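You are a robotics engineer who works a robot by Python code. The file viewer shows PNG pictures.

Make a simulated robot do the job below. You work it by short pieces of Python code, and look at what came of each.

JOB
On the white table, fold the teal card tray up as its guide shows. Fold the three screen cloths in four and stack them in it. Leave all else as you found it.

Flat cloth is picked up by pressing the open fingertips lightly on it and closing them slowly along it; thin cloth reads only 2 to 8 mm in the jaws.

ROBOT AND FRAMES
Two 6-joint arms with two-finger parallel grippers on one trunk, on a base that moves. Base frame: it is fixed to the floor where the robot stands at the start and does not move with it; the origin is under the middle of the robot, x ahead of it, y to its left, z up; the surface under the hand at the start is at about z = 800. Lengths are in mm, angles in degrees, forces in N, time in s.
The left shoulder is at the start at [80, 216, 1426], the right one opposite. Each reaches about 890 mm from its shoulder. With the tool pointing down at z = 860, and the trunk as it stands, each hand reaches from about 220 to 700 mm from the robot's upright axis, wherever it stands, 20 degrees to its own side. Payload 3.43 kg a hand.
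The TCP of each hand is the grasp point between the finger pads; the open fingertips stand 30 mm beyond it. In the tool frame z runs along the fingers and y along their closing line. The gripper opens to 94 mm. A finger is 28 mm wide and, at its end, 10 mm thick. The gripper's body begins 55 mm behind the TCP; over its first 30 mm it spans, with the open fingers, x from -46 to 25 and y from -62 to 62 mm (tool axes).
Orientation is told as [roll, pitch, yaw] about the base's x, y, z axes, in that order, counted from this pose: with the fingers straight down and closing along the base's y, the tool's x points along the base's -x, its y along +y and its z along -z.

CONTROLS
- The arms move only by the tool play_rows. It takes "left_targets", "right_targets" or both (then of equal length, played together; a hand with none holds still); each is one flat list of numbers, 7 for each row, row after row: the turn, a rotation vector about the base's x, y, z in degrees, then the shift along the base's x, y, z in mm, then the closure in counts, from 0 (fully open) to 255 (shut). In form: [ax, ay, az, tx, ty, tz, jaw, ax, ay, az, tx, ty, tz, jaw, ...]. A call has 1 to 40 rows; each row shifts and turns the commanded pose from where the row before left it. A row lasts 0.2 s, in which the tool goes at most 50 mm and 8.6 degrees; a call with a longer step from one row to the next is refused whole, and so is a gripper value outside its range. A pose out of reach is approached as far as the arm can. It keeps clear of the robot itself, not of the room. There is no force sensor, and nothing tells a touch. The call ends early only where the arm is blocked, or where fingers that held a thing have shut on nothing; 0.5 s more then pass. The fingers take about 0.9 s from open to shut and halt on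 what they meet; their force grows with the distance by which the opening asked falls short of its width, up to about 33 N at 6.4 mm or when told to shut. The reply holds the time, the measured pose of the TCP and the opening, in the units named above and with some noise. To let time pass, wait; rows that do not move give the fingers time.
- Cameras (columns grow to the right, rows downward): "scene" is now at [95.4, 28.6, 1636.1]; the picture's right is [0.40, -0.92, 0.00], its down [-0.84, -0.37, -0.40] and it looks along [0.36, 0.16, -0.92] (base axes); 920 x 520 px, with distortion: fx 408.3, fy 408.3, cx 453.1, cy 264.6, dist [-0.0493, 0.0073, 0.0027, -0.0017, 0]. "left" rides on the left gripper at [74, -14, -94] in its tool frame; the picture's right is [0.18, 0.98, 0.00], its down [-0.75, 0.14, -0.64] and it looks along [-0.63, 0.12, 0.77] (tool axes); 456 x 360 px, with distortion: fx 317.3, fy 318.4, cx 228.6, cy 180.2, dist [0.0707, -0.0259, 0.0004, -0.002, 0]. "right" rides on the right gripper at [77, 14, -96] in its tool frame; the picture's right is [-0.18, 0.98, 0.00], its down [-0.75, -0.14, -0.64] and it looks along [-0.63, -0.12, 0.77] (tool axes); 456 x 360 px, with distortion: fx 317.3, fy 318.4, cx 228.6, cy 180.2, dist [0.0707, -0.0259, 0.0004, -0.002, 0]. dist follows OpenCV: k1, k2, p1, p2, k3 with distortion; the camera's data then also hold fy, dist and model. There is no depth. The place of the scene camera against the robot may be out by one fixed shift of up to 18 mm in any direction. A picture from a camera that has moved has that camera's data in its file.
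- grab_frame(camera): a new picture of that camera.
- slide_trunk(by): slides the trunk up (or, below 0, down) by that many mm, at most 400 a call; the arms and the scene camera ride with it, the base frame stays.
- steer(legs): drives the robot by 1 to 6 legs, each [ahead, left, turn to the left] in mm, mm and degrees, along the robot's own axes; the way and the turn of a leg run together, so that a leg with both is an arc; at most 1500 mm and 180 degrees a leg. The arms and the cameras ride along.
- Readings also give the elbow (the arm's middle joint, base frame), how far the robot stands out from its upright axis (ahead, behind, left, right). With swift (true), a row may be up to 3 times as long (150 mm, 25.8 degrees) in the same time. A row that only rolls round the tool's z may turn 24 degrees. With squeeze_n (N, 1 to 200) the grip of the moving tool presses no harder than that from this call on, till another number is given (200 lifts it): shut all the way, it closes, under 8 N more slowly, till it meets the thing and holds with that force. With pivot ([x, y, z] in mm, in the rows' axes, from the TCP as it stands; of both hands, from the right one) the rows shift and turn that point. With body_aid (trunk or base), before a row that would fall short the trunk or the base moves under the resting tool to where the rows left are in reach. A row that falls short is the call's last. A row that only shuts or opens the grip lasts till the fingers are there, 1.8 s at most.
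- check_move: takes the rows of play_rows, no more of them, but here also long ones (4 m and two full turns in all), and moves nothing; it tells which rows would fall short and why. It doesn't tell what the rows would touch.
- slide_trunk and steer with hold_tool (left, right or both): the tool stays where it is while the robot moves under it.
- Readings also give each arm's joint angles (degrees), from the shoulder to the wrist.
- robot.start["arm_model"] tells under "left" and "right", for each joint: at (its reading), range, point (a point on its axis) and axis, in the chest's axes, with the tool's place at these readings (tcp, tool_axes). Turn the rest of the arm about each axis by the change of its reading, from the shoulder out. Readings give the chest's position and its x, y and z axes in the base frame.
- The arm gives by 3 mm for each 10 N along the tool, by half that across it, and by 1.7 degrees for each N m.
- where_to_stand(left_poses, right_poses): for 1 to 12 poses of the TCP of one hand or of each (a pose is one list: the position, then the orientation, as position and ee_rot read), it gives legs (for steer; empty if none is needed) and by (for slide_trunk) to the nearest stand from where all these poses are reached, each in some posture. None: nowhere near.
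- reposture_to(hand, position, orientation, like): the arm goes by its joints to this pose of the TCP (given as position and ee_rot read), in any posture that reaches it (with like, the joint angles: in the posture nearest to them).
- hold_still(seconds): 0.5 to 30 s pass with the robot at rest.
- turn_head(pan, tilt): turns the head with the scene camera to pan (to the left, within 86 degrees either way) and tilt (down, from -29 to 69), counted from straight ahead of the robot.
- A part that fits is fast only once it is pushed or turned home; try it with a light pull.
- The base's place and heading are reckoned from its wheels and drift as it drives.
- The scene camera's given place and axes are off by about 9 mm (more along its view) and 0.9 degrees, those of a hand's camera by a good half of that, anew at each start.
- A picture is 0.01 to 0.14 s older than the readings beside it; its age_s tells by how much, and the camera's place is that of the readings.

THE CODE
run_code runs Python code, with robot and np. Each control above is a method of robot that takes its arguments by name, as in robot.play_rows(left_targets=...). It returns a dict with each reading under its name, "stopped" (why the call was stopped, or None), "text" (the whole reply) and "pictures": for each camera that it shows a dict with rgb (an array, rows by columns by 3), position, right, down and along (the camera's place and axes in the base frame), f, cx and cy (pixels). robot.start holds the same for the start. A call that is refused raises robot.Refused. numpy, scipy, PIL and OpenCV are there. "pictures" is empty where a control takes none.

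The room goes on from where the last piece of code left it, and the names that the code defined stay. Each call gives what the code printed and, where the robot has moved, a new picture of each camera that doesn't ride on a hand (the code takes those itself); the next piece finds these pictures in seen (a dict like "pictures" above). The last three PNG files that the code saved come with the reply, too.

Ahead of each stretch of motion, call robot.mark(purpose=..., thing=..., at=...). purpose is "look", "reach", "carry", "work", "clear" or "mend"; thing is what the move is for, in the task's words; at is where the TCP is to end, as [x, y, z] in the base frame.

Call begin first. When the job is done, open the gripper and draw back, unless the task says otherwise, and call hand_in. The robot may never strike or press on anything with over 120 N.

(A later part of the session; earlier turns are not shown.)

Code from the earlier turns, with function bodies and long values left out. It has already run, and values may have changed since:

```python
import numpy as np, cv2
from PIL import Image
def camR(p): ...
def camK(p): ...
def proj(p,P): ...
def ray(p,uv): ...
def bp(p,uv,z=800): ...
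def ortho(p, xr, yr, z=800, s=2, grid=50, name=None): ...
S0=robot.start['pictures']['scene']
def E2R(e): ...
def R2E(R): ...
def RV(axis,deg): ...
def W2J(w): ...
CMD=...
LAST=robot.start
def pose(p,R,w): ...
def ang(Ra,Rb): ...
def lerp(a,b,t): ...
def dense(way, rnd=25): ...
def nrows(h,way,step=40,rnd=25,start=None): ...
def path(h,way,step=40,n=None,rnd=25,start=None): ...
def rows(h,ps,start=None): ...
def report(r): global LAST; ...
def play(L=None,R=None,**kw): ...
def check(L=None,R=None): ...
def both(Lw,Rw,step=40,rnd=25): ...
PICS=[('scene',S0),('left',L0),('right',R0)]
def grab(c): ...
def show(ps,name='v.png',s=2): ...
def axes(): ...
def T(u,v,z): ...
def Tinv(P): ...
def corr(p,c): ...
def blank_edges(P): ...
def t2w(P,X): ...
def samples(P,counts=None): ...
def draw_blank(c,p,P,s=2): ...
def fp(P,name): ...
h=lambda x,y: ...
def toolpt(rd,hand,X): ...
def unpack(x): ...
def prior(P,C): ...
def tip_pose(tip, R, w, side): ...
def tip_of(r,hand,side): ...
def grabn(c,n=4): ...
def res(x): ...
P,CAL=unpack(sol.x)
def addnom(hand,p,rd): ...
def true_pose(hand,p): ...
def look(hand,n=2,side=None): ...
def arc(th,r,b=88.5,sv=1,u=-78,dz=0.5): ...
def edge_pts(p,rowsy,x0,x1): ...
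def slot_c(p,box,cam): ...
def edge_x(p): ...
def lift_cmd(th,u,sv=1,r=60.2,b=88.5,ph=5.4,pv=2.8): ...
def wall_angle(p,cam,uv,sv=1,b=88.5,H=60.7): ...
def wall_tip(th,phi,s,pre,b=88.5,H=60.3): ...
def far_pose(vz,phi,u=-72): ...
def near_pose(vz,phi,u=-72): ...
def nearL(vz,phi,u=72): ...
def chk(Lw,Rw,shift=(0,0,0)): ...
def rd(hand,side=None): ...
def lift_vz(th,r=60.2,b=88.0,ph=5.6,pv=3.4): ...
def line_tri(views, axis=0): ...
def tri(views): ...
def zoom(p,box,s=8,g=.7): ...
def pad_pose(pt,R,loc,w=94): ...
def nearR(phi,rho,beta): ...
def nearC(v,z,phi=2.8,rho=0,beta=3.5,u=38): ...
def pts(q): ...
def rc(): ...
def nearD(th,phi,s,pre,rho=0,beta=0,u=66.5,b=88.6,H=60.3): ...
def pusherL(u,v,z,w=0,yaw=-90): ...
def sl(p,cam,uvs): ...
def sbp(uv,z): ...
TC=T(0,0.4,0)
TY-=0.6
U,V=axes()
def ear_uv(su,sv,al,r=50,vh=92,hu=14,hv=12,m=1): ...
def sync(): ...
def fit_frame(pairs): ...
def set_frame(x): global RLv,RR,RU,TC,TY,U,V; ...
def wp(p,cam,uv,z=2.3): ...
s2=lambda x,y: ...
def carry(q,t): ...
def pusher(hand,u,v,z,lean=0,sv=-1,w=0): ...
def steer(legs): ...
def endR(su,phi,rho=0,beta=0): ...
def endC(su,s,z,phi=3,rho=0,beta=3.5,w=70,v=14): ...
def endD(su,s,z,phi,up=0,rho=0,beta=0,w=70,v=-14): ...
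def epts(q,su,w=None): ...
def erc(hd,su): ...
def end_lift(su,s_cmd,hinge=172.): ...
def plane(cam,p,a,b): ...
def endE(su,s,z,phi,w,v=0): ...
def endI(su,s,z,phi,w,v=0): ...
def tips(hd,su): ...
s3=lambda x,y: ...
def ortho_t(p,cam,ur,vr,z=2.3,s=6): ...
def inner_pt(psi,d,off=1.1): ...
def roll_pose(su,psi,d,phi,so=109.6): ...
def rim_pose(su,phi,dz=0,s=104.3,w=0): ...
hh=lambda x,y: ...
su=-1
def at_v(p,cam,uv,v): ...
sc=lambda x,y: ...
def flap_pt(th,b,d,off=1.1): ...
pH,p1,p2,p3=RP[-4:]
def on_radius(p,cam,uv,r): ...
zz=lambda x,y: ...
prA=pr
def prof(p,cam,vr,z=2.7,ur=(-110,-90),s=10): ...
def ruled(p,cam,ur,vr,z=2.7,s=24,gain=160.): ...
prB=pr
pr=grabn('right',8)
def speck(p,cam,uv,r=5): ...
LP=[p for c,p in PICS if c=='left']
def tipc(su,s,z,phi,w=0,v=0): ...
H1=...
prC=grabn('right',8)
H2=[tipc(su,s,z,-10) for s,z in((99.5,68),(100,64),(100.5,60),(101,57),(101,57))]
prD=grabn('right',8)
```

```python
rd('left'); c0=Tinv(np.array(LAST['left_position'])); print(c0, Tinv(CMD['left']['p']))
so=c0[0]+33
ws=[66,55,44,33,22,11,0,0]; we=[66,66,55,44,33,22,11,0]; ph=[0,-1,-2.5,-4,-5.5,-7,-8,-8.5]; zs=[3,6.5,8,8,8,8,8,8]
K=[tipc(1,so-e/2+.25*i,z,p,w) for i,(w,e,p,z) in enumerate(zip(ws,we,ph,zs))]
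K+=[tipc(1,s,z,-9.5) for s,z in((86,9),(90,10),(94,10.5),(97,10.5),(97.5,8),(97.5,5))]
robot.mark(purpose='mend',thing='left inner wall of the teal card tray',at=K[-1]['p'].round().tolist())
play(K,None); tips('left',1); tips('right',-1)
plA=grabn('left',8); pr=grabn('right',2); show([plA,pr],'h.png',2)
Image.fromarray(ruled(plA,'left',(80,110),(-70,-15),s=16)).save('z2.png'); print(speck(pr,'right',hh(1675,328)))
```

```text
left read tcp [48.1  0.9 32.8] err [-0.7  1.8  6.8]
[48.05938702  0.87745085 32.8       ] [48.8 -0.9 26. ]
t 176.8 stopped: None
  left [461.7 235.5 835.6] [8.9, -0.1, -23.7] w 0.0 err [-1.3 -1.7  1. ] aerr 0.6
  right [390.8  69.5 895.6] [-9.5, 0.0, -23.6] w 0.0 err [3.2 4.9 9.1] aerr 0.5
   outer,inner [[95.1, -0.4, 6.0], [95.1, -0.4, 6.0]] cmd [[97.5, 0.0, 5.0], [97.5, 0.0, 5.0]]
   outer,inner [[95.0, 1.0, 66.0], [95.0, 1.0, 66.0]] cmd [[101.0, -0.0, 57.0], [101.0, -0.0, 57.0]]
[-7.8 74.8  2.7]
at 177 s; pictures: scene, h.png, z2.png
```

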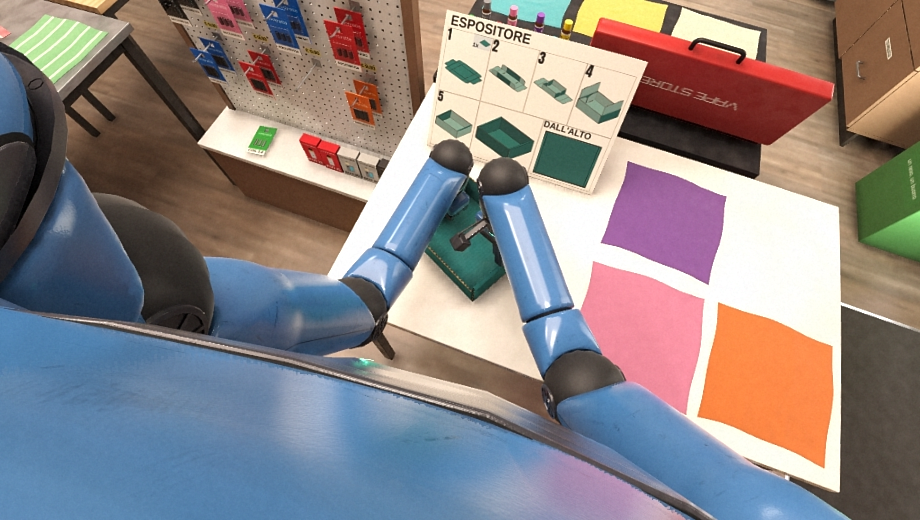

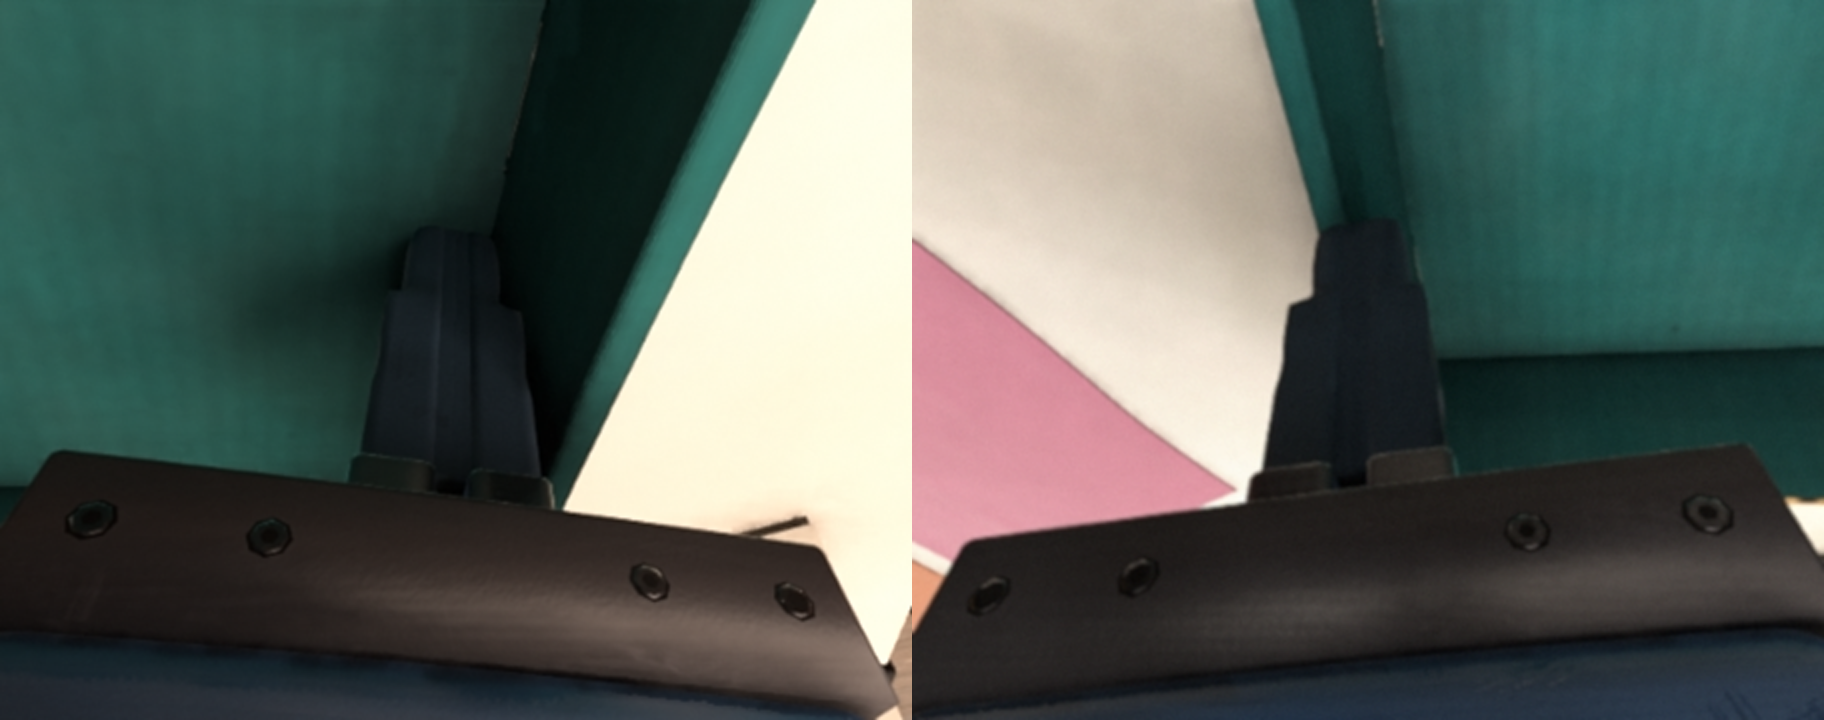

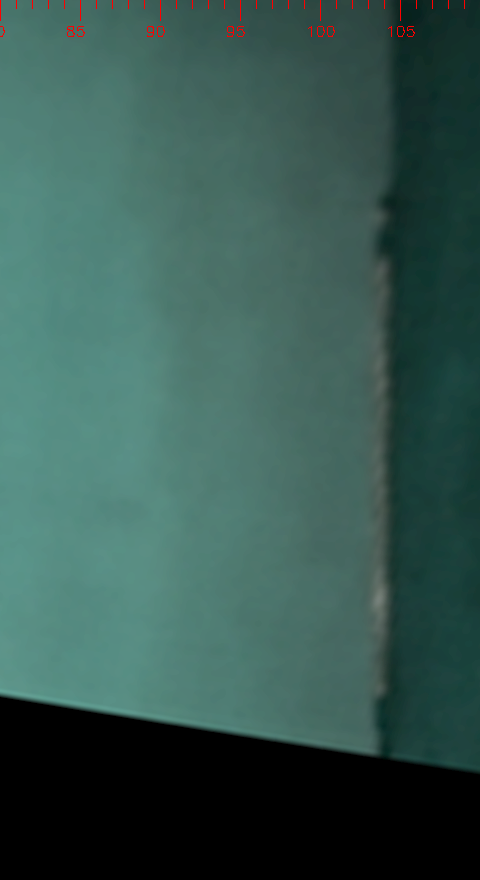

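```python
set_frame([*(TC+4.3*U+0.9*V)[:2],TY])
K2=[tipc(1,s,z,p) for s,z,p in((87,8,-9),(85.5,25,-9),(85.5,50,-9),(87,72,-9),(94,77,-9.5),(98.8,74,-10),(99.3,68,-10),(99.8,64,-10),(100.2,60,-10),(100.5,57,-10),(100.5,57,-10))]
Rr=[tipc(-1,100,58,-9),tipc(-1,99.8,59,-7.5)]
print(check(K2,Rr)['text'][:0])
robot.mark(purpose='work',thing='top of the left inner wall of the teal card tray',at=K2[-1]['p'].round().tolist())
play(K2,Rr); tips('left',1); tips('right',-1)
plB=grabn('left',8); pr=grabn('right',4); show([plB,pr],'h.png',2)
Image.fromarray(np.hstack([ruled(plB,'left',(88,112),(-42,-15),s=20),ruled(plB,'left',(88,112),(22,49),s=20)])).save('z2.png'); print(speck(pr,'right',hh(1690,328),9))
```

```text
every row is in reach

t 179.0 stopped: None
  left [466.7 243.1 896.5] [10.1, -0.1, -23.6] w 0.0 err [ 0.1 -0.2 10. ] aerr 0.1
  right [390.7  69.3 895.9] [-7.7, -0.1, -23.7] w 0.0 err [0.6 1.2 7.2] aerr 0.2
   outer,inner [[100.4, 0.2, 67.0], [100.4, 0.2, 67.0]] cmd [[100.5, 0.0, 57.0], [100.5, 0.0, 57.0]]
   outer,inner [[98.6, 0.1, 66.2], [98.6, 0.1, 66.2]] cmd [[99.8, 0.0, 59.0], [99.8, 0.0, 59.0]]
[-1.9 85.2  2.7]
at 179 s; pictures: scene, h.png, z2.png
```

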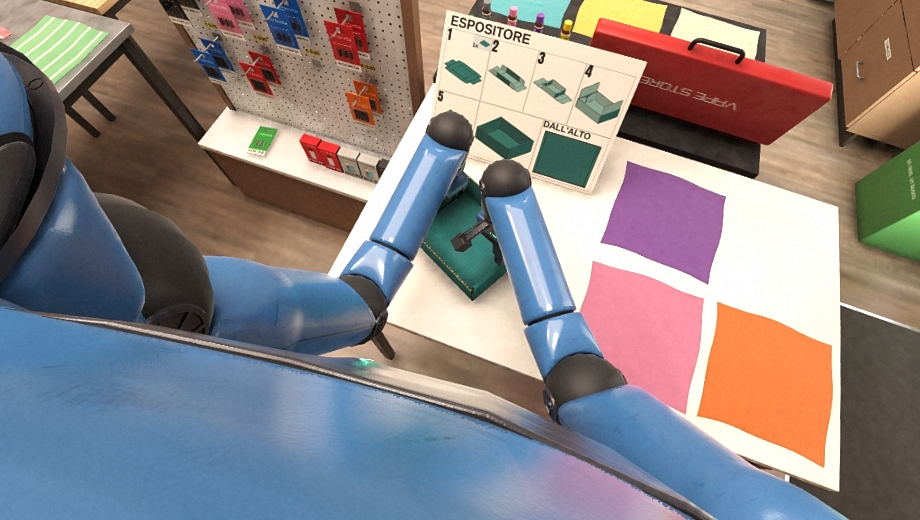

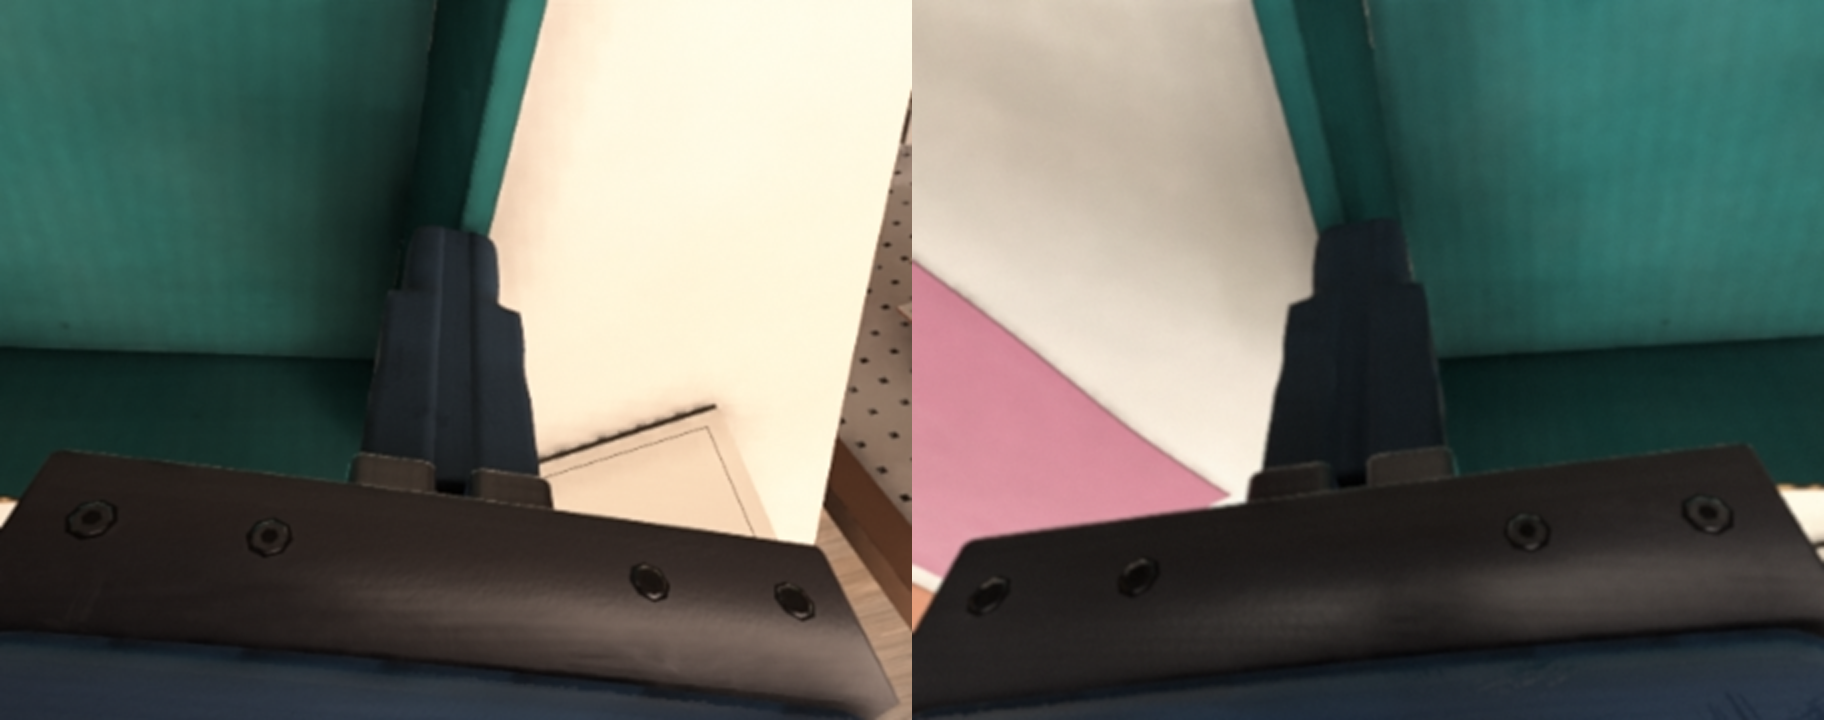

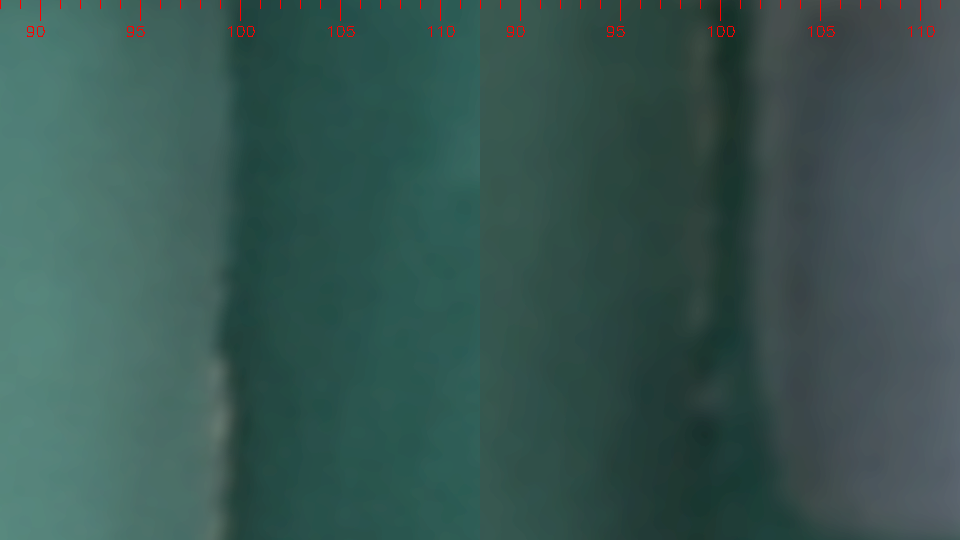

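```python
print(speck(pr,'right',hh(1666,323)),speck(plB,'left',h(66,326)))
Image.fromarray(np.hstack([ruled(plB,'left',(90,120),(-60,-15),z=67,s=20),ruled(pr,'right',(-120,-90),(-60,-15),z=67,s=20),ruled(prC,'right',(-124,-94),(-60,-15),z=67,s=20)])).save('z2.png')
# rim edges on the left by two views (from inside low, and from above)
def edge_scan(p,ys,x0,x1,ch,sign):
    out=[]
    for y in ys:
        f=p['rgb'][y-1:y+2,x0(y):x1(y),ch].astype(float).mean(0); g=np.diff(f)*sign; i=np.argmax(g); a=max(i-2,0); w=np.clip(g[a:i+3],0,None)
        out.append((x0(y)+a+.5+(w*np.arange(len(w))).sum()/w.sum(),y))
    return np.array(out)
ys=range(5,100,8)
oB=edge_scan(plB,ys,lambda y:int(273-.25*y)-7,lambda y:int(273-.25*y)+7,0,1); iB=edge_scan(plB,ys,lambda y:int(250-.16*y)-6,lambda y:int(250-.16*y)+6,1,1)
oA=edge_scan(plA,ys,lambda y:int(408-.5*y)-8,lambda y:int(408-.5*y)+8,0,1)
print('left outer',line_tri([('left',plA,oA),('left',plB,oB)],1))
for z in (66,67,68): print(z,Tinv(bp(corr(plB,CAL['left']),iB,800+z))[:,0].mean().round(2),Tinv(bp(corr(plB,CAL['left']),oB,800+z))[:,0].mean().round(2))
```

```text
[-12.2  73.3   2.7] [-11.5  74.3   2.7]
left outer [108.59673798  65.90528363]
66 101.17 108.56
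67 100.89 108.23
68 100.61 107.89
at 179 s; pictures: z2.png
```

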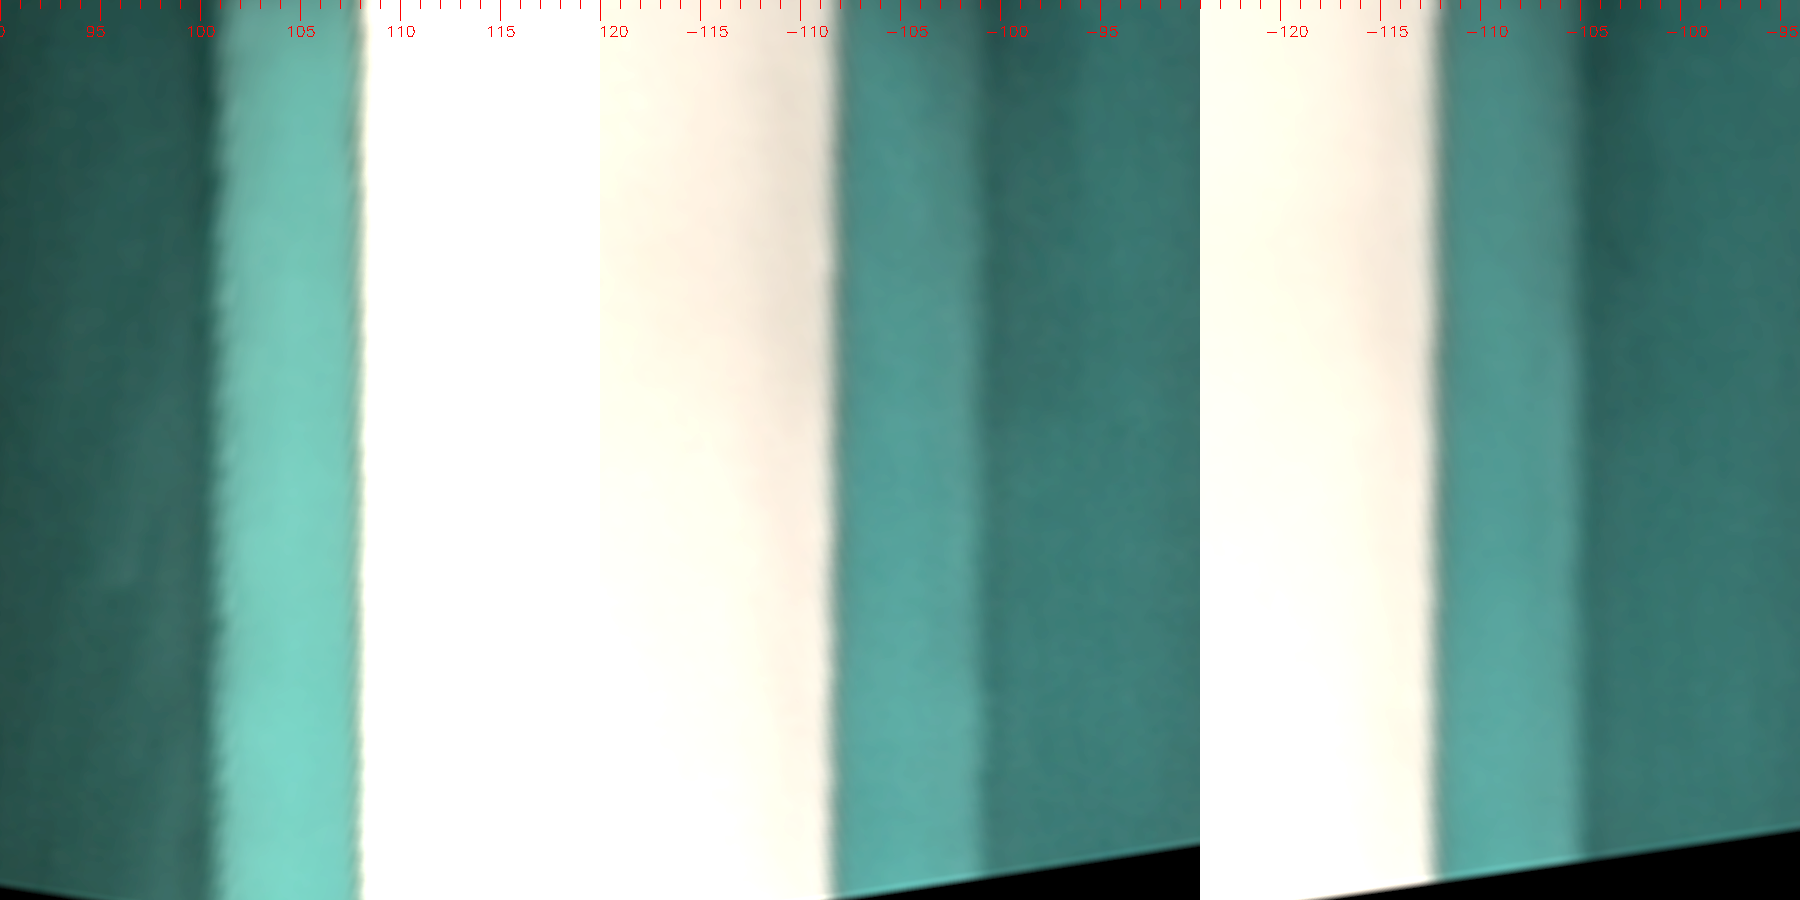

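```python
def pull(su): return [tipc(su,s,z,p,w) for s,z,p,w in((100.5,66,-8,0),(101.5,72,-5,20),(103.5,72,-2,22),(104.3,68,0,22),(104.3,58,0,22),(106,53,0,22),(109.5,53,0,22),(112.2,53,0,22))]
robot.mark(purpose='work',thing='end walls of the teal card tray, light pull on the tabs',at=pull(-1)[-1]['p'].round().tolist())
play(pull(1),pull(-1)); tips('left',1); tips('right',-1)
pl=grabn('left',8); pr=grabn('right',8); show([pl,pr],'h.png',2)
Image.fromarray(np.hstack([ruled(pl,'left',(88,112),(-50,-15),s=20),ruled(pr,'right',(-112,-88),(-50,-15),s=20)])).save('z2.png')
```

```text
t 181.0 stopped: None
  left [473.9 259.  882.8] [-0.4, -0.3, -23.5] w 22.3 err [ 0.5  0.2 -0.2] aerr 0.5
  right [385.6  54.4 882.8] [-0.1, 0.1, -23.7] w 22.3 err [ 2.   1.2 -0.2] aerr 0.2
   outer,inner [[123.5, 0.5, 52.7], [101.2, 0.5, 52.9]] cmd [[123.2, 0.0, 53.0], [101.2, 0.0, 53.0]]
   outer,inner [[121.5, 1.3, 52.8], [99.2, 1.3, 52.8]] cmd [[123.2, -0.0, 53.0], [101.2, -0.0, 53.0]]
at 181 s; pictures: scene, h.png, z2.png
```

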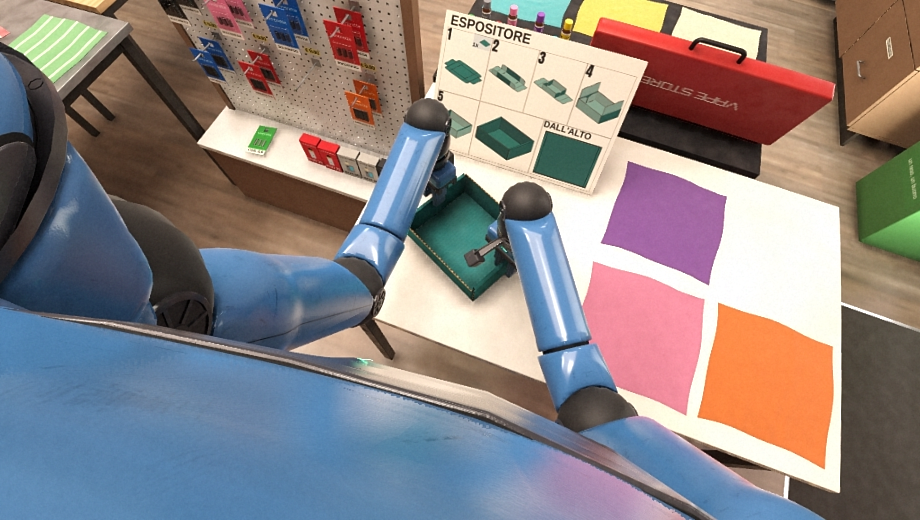

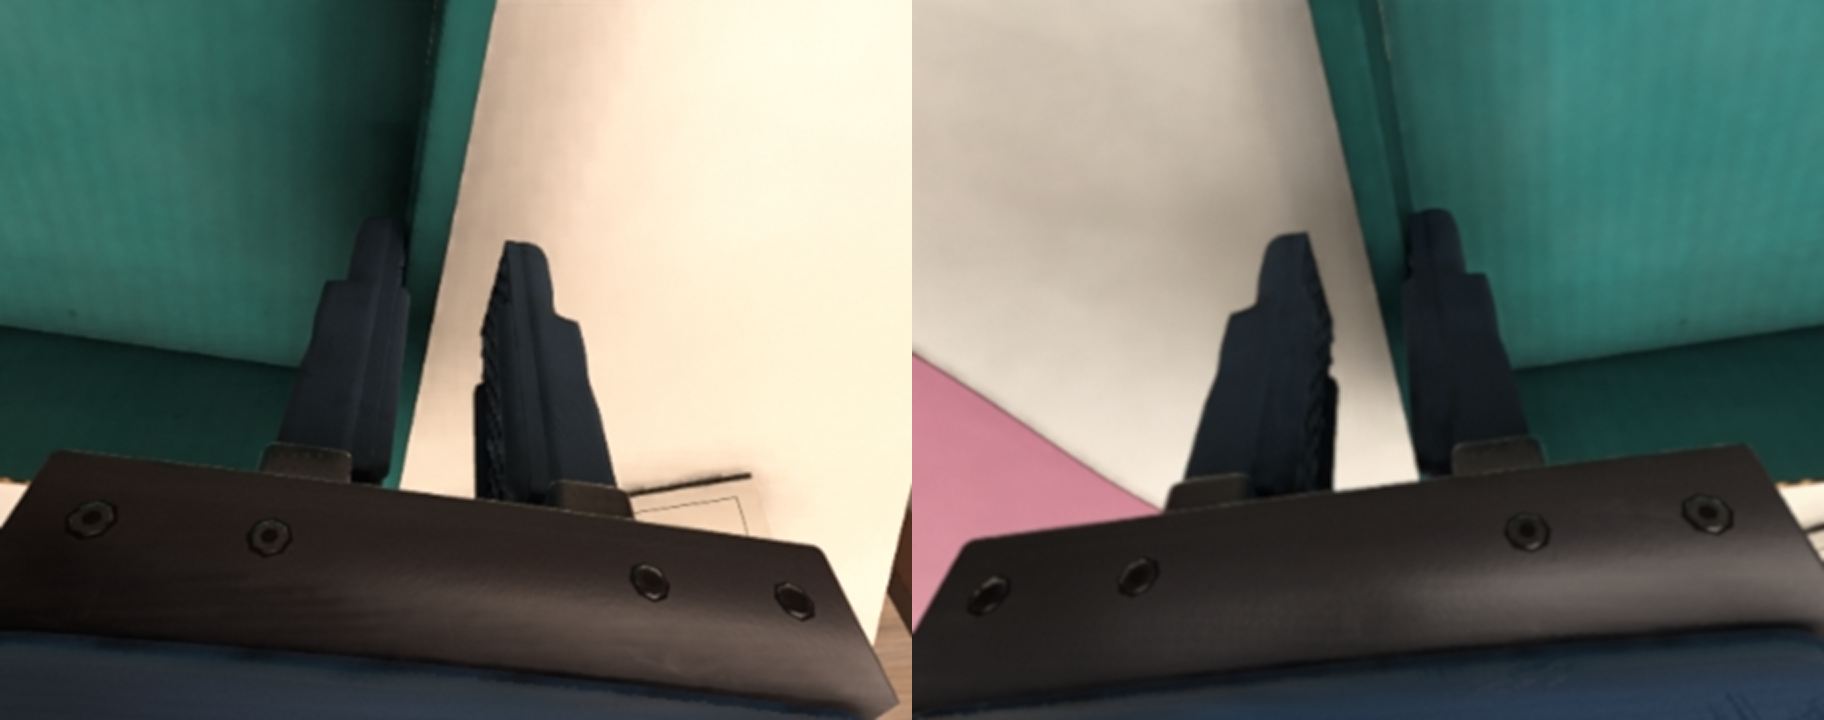

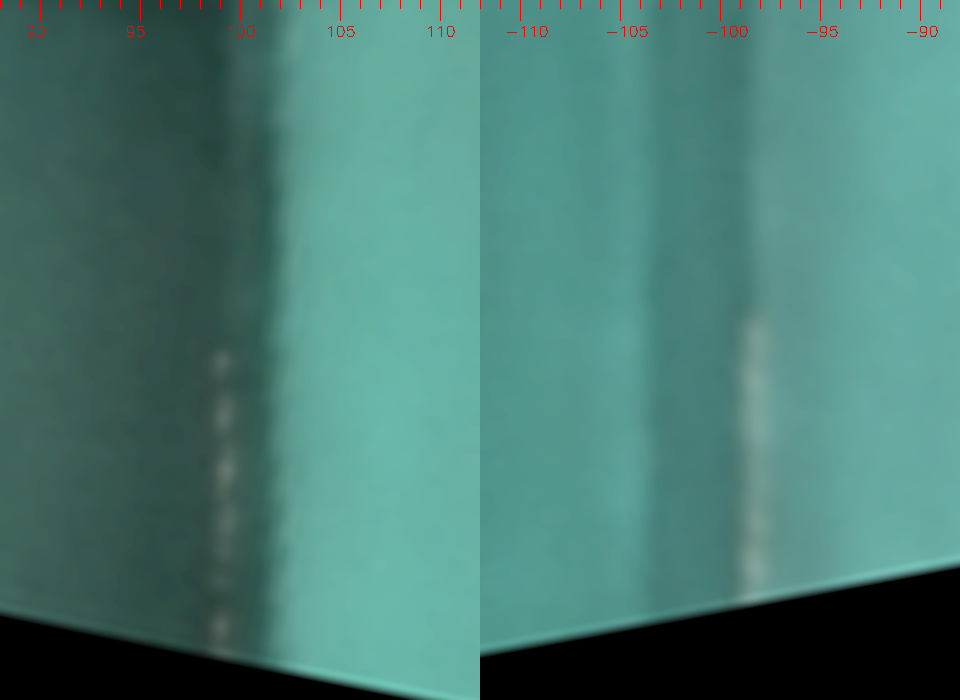

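```python
print(speck(pr,'right',hh(1682,323)),speck(pl,'left',h(73,313)))
ps=grabn('scene',6)
o=ortho(corr(ps,CAL['scene']),(150,900),(-720,450),800.5,1.5,50,'o.png')
print(S0.keys() if isinstance(S0,dict) else type(S0)); print(CAL)
print(robot.start['text'][:3000])
```

```text
[-10.6  74.    2.7] [-10.3  74.9   2.7]
dict_keys(['position', 'right', 'down', 'along', 'f', 'cx', 'cy', 'fy', 'dist', 'model', 'age_s', 'rgb'])
{'scene': array([ 3.69332877, -0.08565731, 13.55315805, -0.54741521,  0.30146032,
       -1.07912254]), 'left': array([  3.93770851,  -0.91395175, -13.87033696,  -0.21088064,
        -0.08220617,  -0.55206756]), 'right': array([ 0.67118521, -0.69637681, -9.07458482, -0.30797534, -0.12168563,
        0.09477536])}
time: 0.0
left_position: [430.8, 470.7, 948.0]
left_ee_rot: [0.0, 0.0, 0.0]
left_width: 94.0
left_joint angles: [36.0, 13.7, 0.0, 95.7, 0.0, -109.4, -36.0]
left_elbow: [179.0, 287.0, 1083.0]
right_position: [460.4, 19.8, 911.3]
right_ee_rot: [0.0, 0.0, 0.0]
right_width: 94.0
right_joint angles: [-31.8, 14.9, 0.0, 87.4, 0.0, -102.3, 31.8]
right_elbow: [190.0, -148.0, 1085.0]
trunk travel left (down, up): [-757.0, 83.0]
robot x, y, heading: [-2.7, 2.4, -0.2]
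stands out: [510.0, 330.0, 530.0, 310.0]
chest position: [0.3, 0.1, 1425.9]
chest axes: [[1.0, 0.0, -0.0002], [0.0, 1.0, -0.0001], [0.0002, 0.0001, 1.0]]
head pan, tilt: [23.6, 66.6]
at 181 s; pictures: o.png
```

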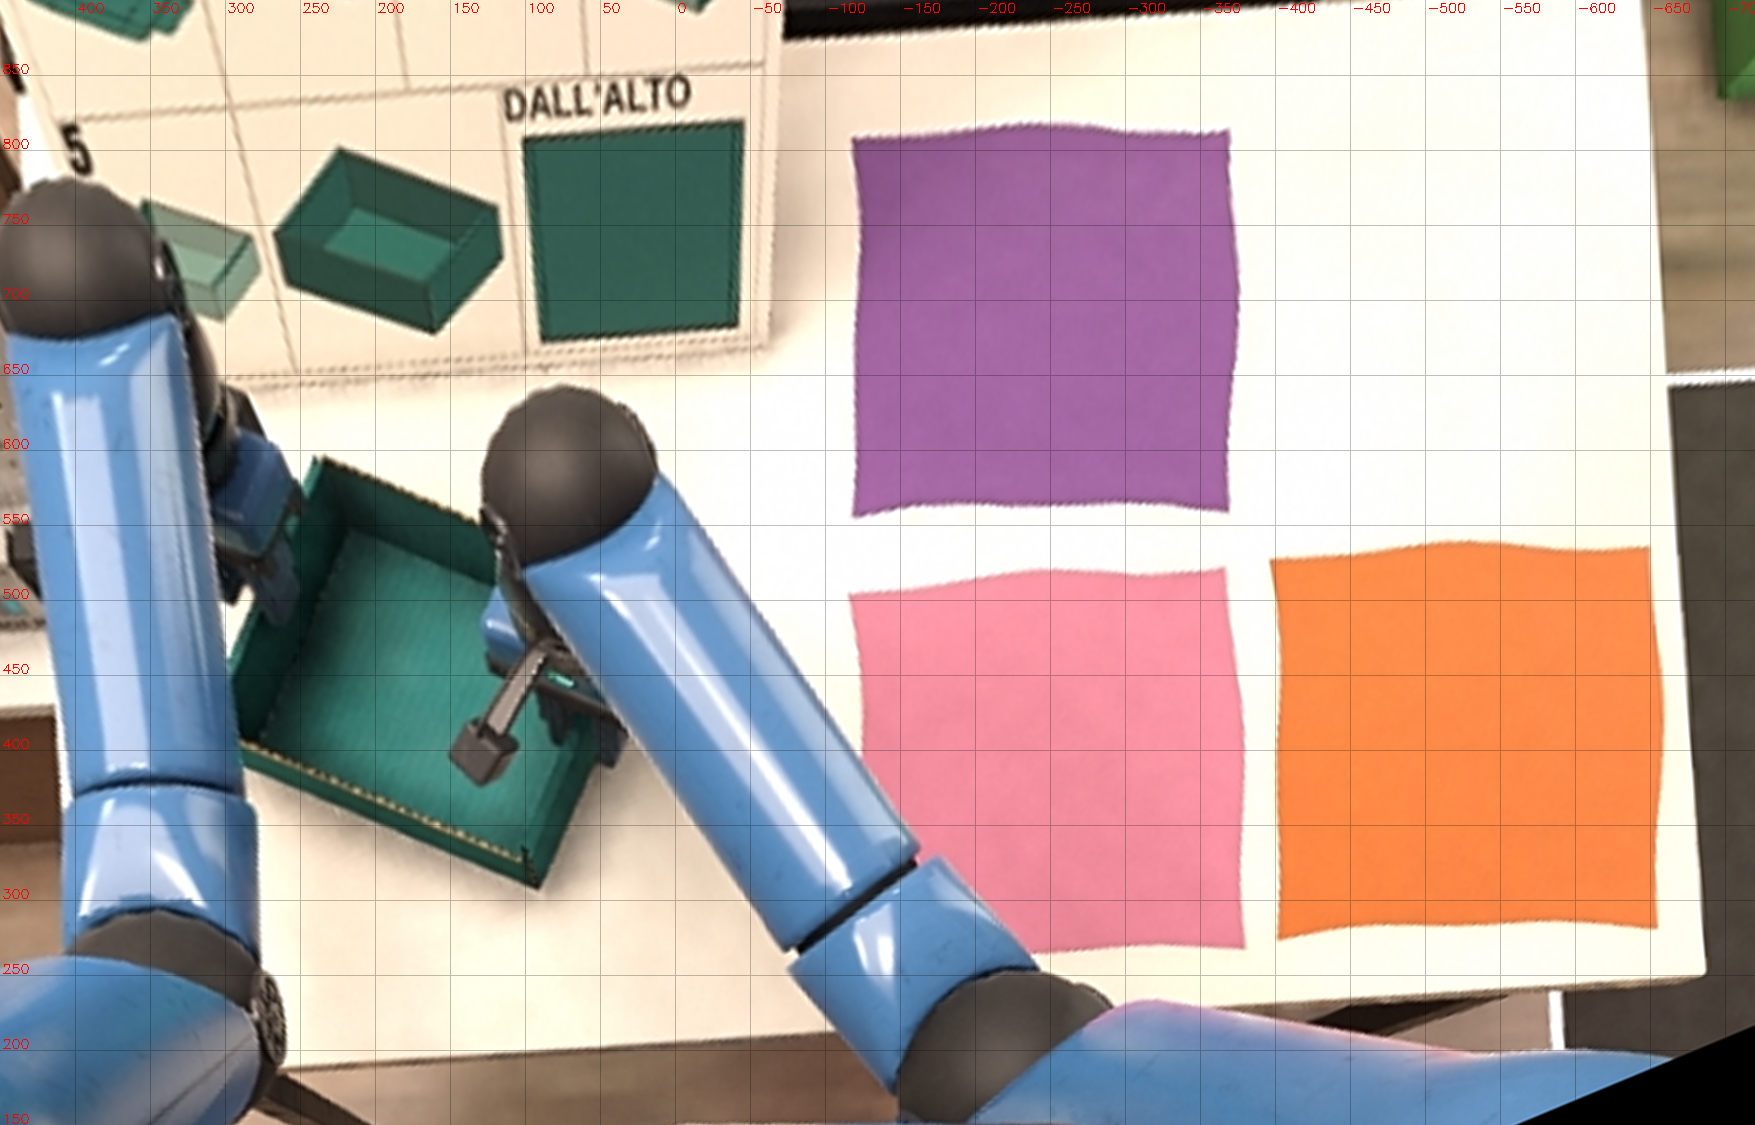

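```python
set_frame([*(TC+1.3*U+0.6*V)[:2],TY])
def cmask(p,name):
    hsv=cv2.cvtColor(cv2.GaussianBlur(p['rgb'],(0,0),.7),cv2.COLOR_RGB2HSV).astype(int); H,S,Vv=hsv[...,0],hsv[...,1],hsv[...,2]
    if name=='pink': m=((H>160)|(H<3))&(S>55)&(Vv>90)
    if name=='purple': m=(H>132)&(H<162)&(S>55)&(Vv>50)
    if name=='orange': m=(H>=5)&(H<18)&(S>110)&(Vv>110)
    return m.astype(np.uint8)
def outline(p,cam,name,near,z=801.5):
    m=cmask(p,name); q=corr(p,CAL[cam]); n,lab,st,cen=cv2.connectedComponentsWithStats(m)
    c=proj(q,[[near[0],near[1],z]])[0]; k=max(range(1,n),key=lambda k:st[k,4]/(1+np.linalg.norm(cen[k]-c)/30)**2)
    cs,_=cv2.findContours((lab==k).astype(np.uint8),cv2.RETR_EXTERNAL,cv2.CHAIN_APPROX_NONE); c=max(cs,key=len)[:,0].astype(float)
    return bp(q,c,z)[:,:2]
def corners(P,a=0):
    t=np.radians(a); e1=np.array([np.cos(t),np.sin(t)]); e2=np.array([-e1[1],e1[0]])
    return np.array([P[np.argmax(P@(i*e1+j*e2))] for i,j in((-1,1),(1,1),(1,-1),(-1,-1))]) # near-left, far-left, far-right, near-right
C0={'pink':(388,-250),'orange':(408,-525),'purple':(685,-240)}
for n,c in C0.items():
    for p in (S0,ps):
        K=corners(outline(p,'scene',n,c)); print(n,K.round().tolist(),np.linalg.norm(K-np.roll(K,1,0),axis=1).round())
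am=robot.start['arm_model']; print(am['left'])
Image.fromarray(zoom(ps,(560,140,860,480),4,1)).save('z.png')
```

```text
pink [[312.0, -267.0], [504.0, -152.0], [518.0, -365.0], [290.0, -376.0]] [111. 223. 213. 228.]
pink [[325.0, -159.0], [502.0, -119.0], [520.0, -364.0], [268.0, -376.0]] [224. 182. 246. 253.]
orange [[284.0, -403.0], [524.0, -399.0], [533.0, -647.0], [282.0, -652.0]] [249. 239. 248. 251.]
orange [[276.0, -403.0], [524.0, -399.0], [532.0, -646.0], [284.0, -653.0]] [251. 248. 247. 248.]
purple [[557.0, -122.0], [804.0, -122.0], [808.0, -367.0], [562.0, -367.0]] [245. 247. 244. 246.]
purple [[558.0, -121.0], [800.0, -120.0], [808.0, -366.0], [562.0, -367.0]] [246. 242. 246. 246.]
{'at': [36.01, 13.7, 0.0, 95.72, -0.01, -109.44, -36.02], 'range': [[-107.0, 107.0], [-66.0, 124.0], [0.0, 0.0], [2.0, 147.0], [-164.0, 164.0], [-115.0, 115.0], [-172.0, 172.0]], 'point': [[79.7, 215.5, 102.1], [79.7, 215.5, 0.2], [100.6, 230.6, -105.4], [178.3, 287.1, -343.1], [265.8, 350.7, -344.2], [430.5, 470.5, -272.3], [430.5, 470.5, -342.3]], 'axis': [[-0.0002, -0.0001, 1.0], [0.588, -0.8089, 0.0], [0.0, 0.0, 0.0], [0.588, -0.8089, 0.0], [-0.7628, -0.5545, -0.3327], [0.588, -0.8088, -0.0001], [0.0002, -0.0001, 1.0]], 'slides': [False, False, False, False, False, False, False], 'tcp': [430.4, 470.5, -477.3], 'tool_axes': [[-1.0, 0.0, 0.0002], [0.0, 1.0, 0.0001], [-0.0002, 0.0001, -1.0]]}
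at 181 s; pictures: z.png
```

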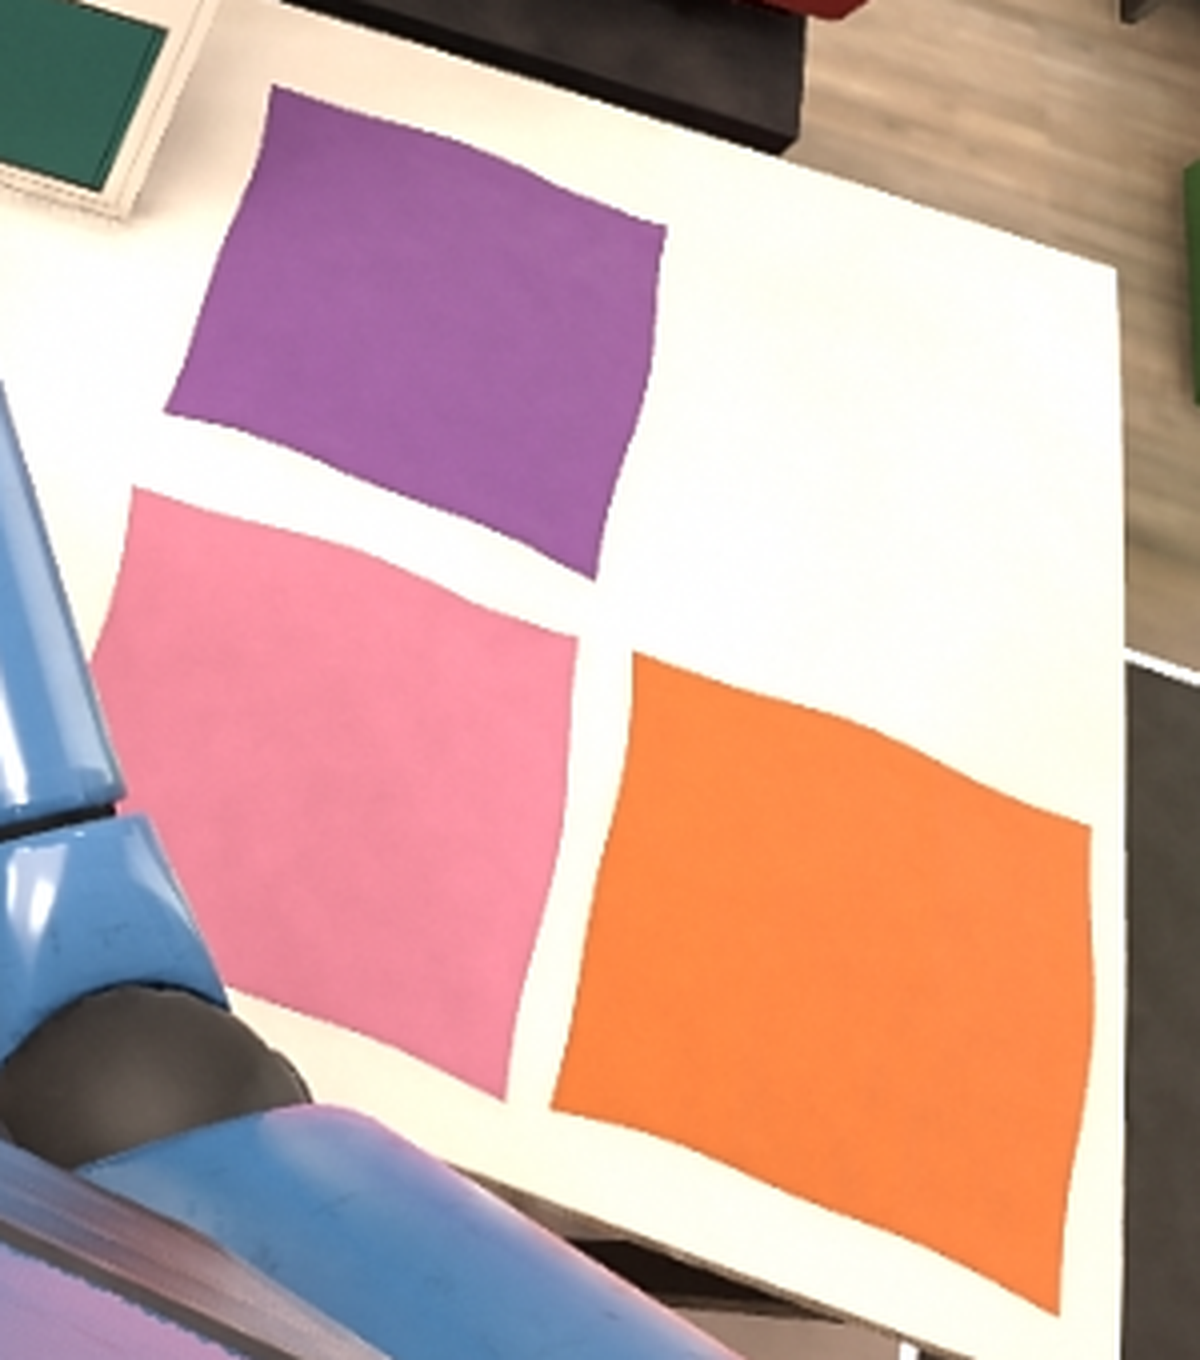

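```python
def dn(x,y,zt,yaw,w,lean=0,ldir=0):
    # fingertip centre at (x,y,zt); the top of the hand leans by `lean` toward the compass direction ldir (deg from +x)
    a=np.radians(ldir); ax=np.array([-np.sin(a),np.cos(a),0]); R=RV(ax,lean)@E2R([0,0,yaw])
    return pad_pose([x,y,zt],R,(0,0,30),w)
Lw=[tipc(1,105,56,0,22),tipc(1,104.5,80,0,22),dn(455,232,895,TY-15,35),dn(385,152,895,-87.5,42)]
Rw=[tipc(-1,105,56,0,22),tipc(-1,104.5,80,0,22),dn(386,45,895,TY+25,35),dn(393,-45,895,92.5,42)]
L=[Lw[0],tipc(1,104.5,70,0,22)]; R=[Rw[0],tipc(-1,104.5,70,0,22)]
n=17
L+=path('left',[tipc(1,104.5,84,0,22)]+Lw[2:],n=n,start=L[-1],rnd=10); R+=path('right',[tipc(-1,104.5,84,0,22)]+Rw[2:],n=n,start=R[-1],rnd=10)
for a,b in zip(L,R): print(a['p'].round(),np.round(R2E(a['R'])),b['p'].round(),np.round(R2E(b['R'])))
check(L,R)
# the fold, as seen from the stand 300 mm to the right
Lf=[L[-1]]; 
def sh(q,d): return pose(q['p']+d,q['R'],q['w'])
d=np.array([0,-300,0])
print(chk([sh(L[-1],d),dn(384,-148,800,-87.5,42),dn(500,-143,925,-87.5,0),dn(380,-148,812,-87.5,0,30,180)],[sh(R[-1],d),dn(393,-345,800,92.5,42),dn(509,-340,925,92.5,0),dn(389,-345,812,92.5,0,30,180)],d))
```

```text
[472. 253. 886.] [  0.   0. -24.] [388.  61. 886.] [  0.   0. -24.]
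[471. 253. 900.] [  0.   0. -24.] [388.  61. 900.] [  0.   0. -24.]
[471. 252. 911.] [  0.   0. -24.] [388.  60. 915.] [  0.   0. -22.]
[467. 247. 917.] [  0.   0. -28.] [387.  55. 918.] [  0.   0. -14.]
[462. 241. 920.] [  0.   0. -32.] [387.  50. 921.] [ 0.  0. -7.]
[458. 235. 923.] [  0.   0. -36.] [386.  46. 925.] [0. 0. 0.]
[453. 229. 925.] [  0.   0. -40.] [386.  39. 925.] [0. 0. 8.]
[447. 223. 925.] [  0.   0. -44.] [387.  31. 925.] [ 0.  0. 15.]
[441. 216. 925.] [  0.   0. -48.] [388.  24. 925.] [ 0.  0. 22.]
[435. 209. 925.] [  0.   0. -53.] [388.  17. 925.] [ 0.  0. 30.]
[429. 202. 925.] [  0.   0. -57.] [389.  10. 925.] [ 0.  0. 37.]
[423. 196. 925.] [  0.   0. -61.] [389.   2. 925.] [ 0.  0. 45.]
[417. 189. 925.] [  0.   0. -65.] [390.  -5. 925.] [ 0.  0. 52.]
[411. 182. 925.] [  0.   0. -69.] [390. -12. 925.] [ 0.  0. 59.]
[406. 176. 925.] [  0.   0. -73.] [391. -20. 925.] [ 0.  0. 67.]
[400. 169. 925.] [  0.   0. -77.] [392. -27. 925.] [ 0.  0. 74.]
[394. 162. 925.] [  0.   0. -81.] [392. -34. 925.] [ 0.  0. 81.]
[388. 155. 925.] [  0.   0. -85.] [393. -41. 925.] [ 0.  0. 89.]
[385. 152. 925.] [  0.   0. -88.] [393. -45. 925.] [ 0.  0. 92.]
every row is in reach
every row is in reach
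at 181 s; pictures: scene
```

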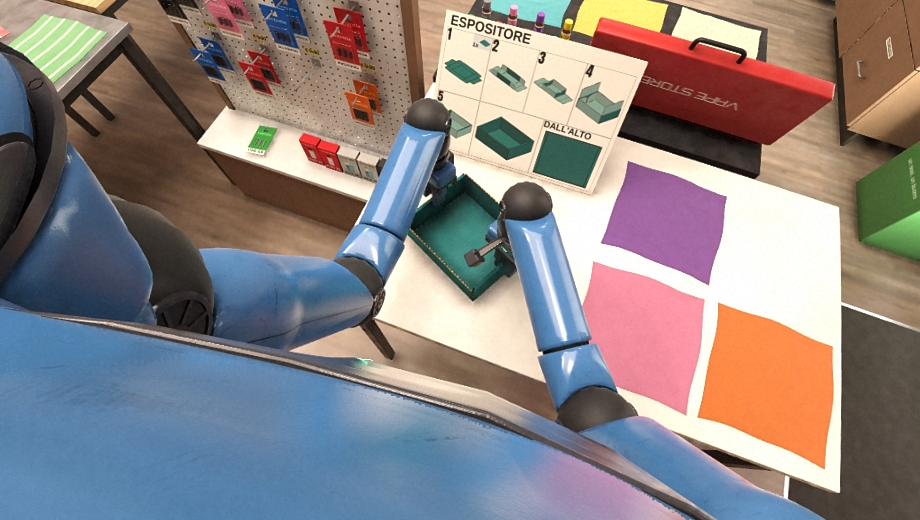

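```python
L[0]=tipc(1,105,53,0,22); R[0]=tipc(-1,105,53,0,22)
L[1]=tipc(1,104.5,66,0,22); R[1]=tipc(-1,104.5,66,0,22)
robot.mark(purpose='clear',thing='teal card tray',at=L[-1]['p'].round().tolist())
play(L,R)
pl=grabn('left',6); pr=grabn('right',6); show([pl,pr],'h.png',2)
ps=grabn('scene',4); Image.fromarray(zoom(ps,(380,150,560,320),6,.7)).save('z.png')
print(LAST['text'])
```

```text
t 186.2 stopped: None
  left [384.6 152.8 925.7] [-0.3, 0.1, -87.3] w 41.0 err [-0.4  0.8  0.7] aerr 0.4
  right [393.9 -44.7 925.7] [-0.3, 0.1, 92.8] w 42.8 err [0.9 0.3 0.7] aerr 0.4
time: 186.2
left_position: [384.6, 152.8, 925.7]
left_ee_rot: [-0.3, 0.1, -87.3]
left_width: 41.0
left_joint angles: [-10.0, 2.8, 0.0, 105.6, 0.0, -108.7, -77.4]
left_elbow: [77.0, 206.0, 1066.0]
right_position: [393.9, -44.7, 925.7]
right_ee_rot: [-0.3, 0.1, 92.8]
right_width: 42.8
right_joint angles: [-24.8, 8.8, 0.0, 98.2, -0.2, -106.7, -68.0]
right_elbow: [107.0, -177.0, 1074.0]
left joints allow a turn about the tool's z of: [90.0, -250.0]
right joints allow a turn about the tool's z of: [240.0, -100.0]
trunk travel left (down, up): [-758.0, 82.0]
robot x, y, heading: [-55.2, 1.5, 0.3]
stands out: [500.0, 370.0, 300.0, 310.0]
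chest position: [-56.4, 0.1, 1425.9]
chest axes: [[1.0, 0.0016, -0.0002], [-0.0016, 1.0, 0.0], [0.0002, 0.0, 1.0]]
head pan, tilt: [23.6, 66.6]
at 186 s; pictures: scene, h.png, z.png
```

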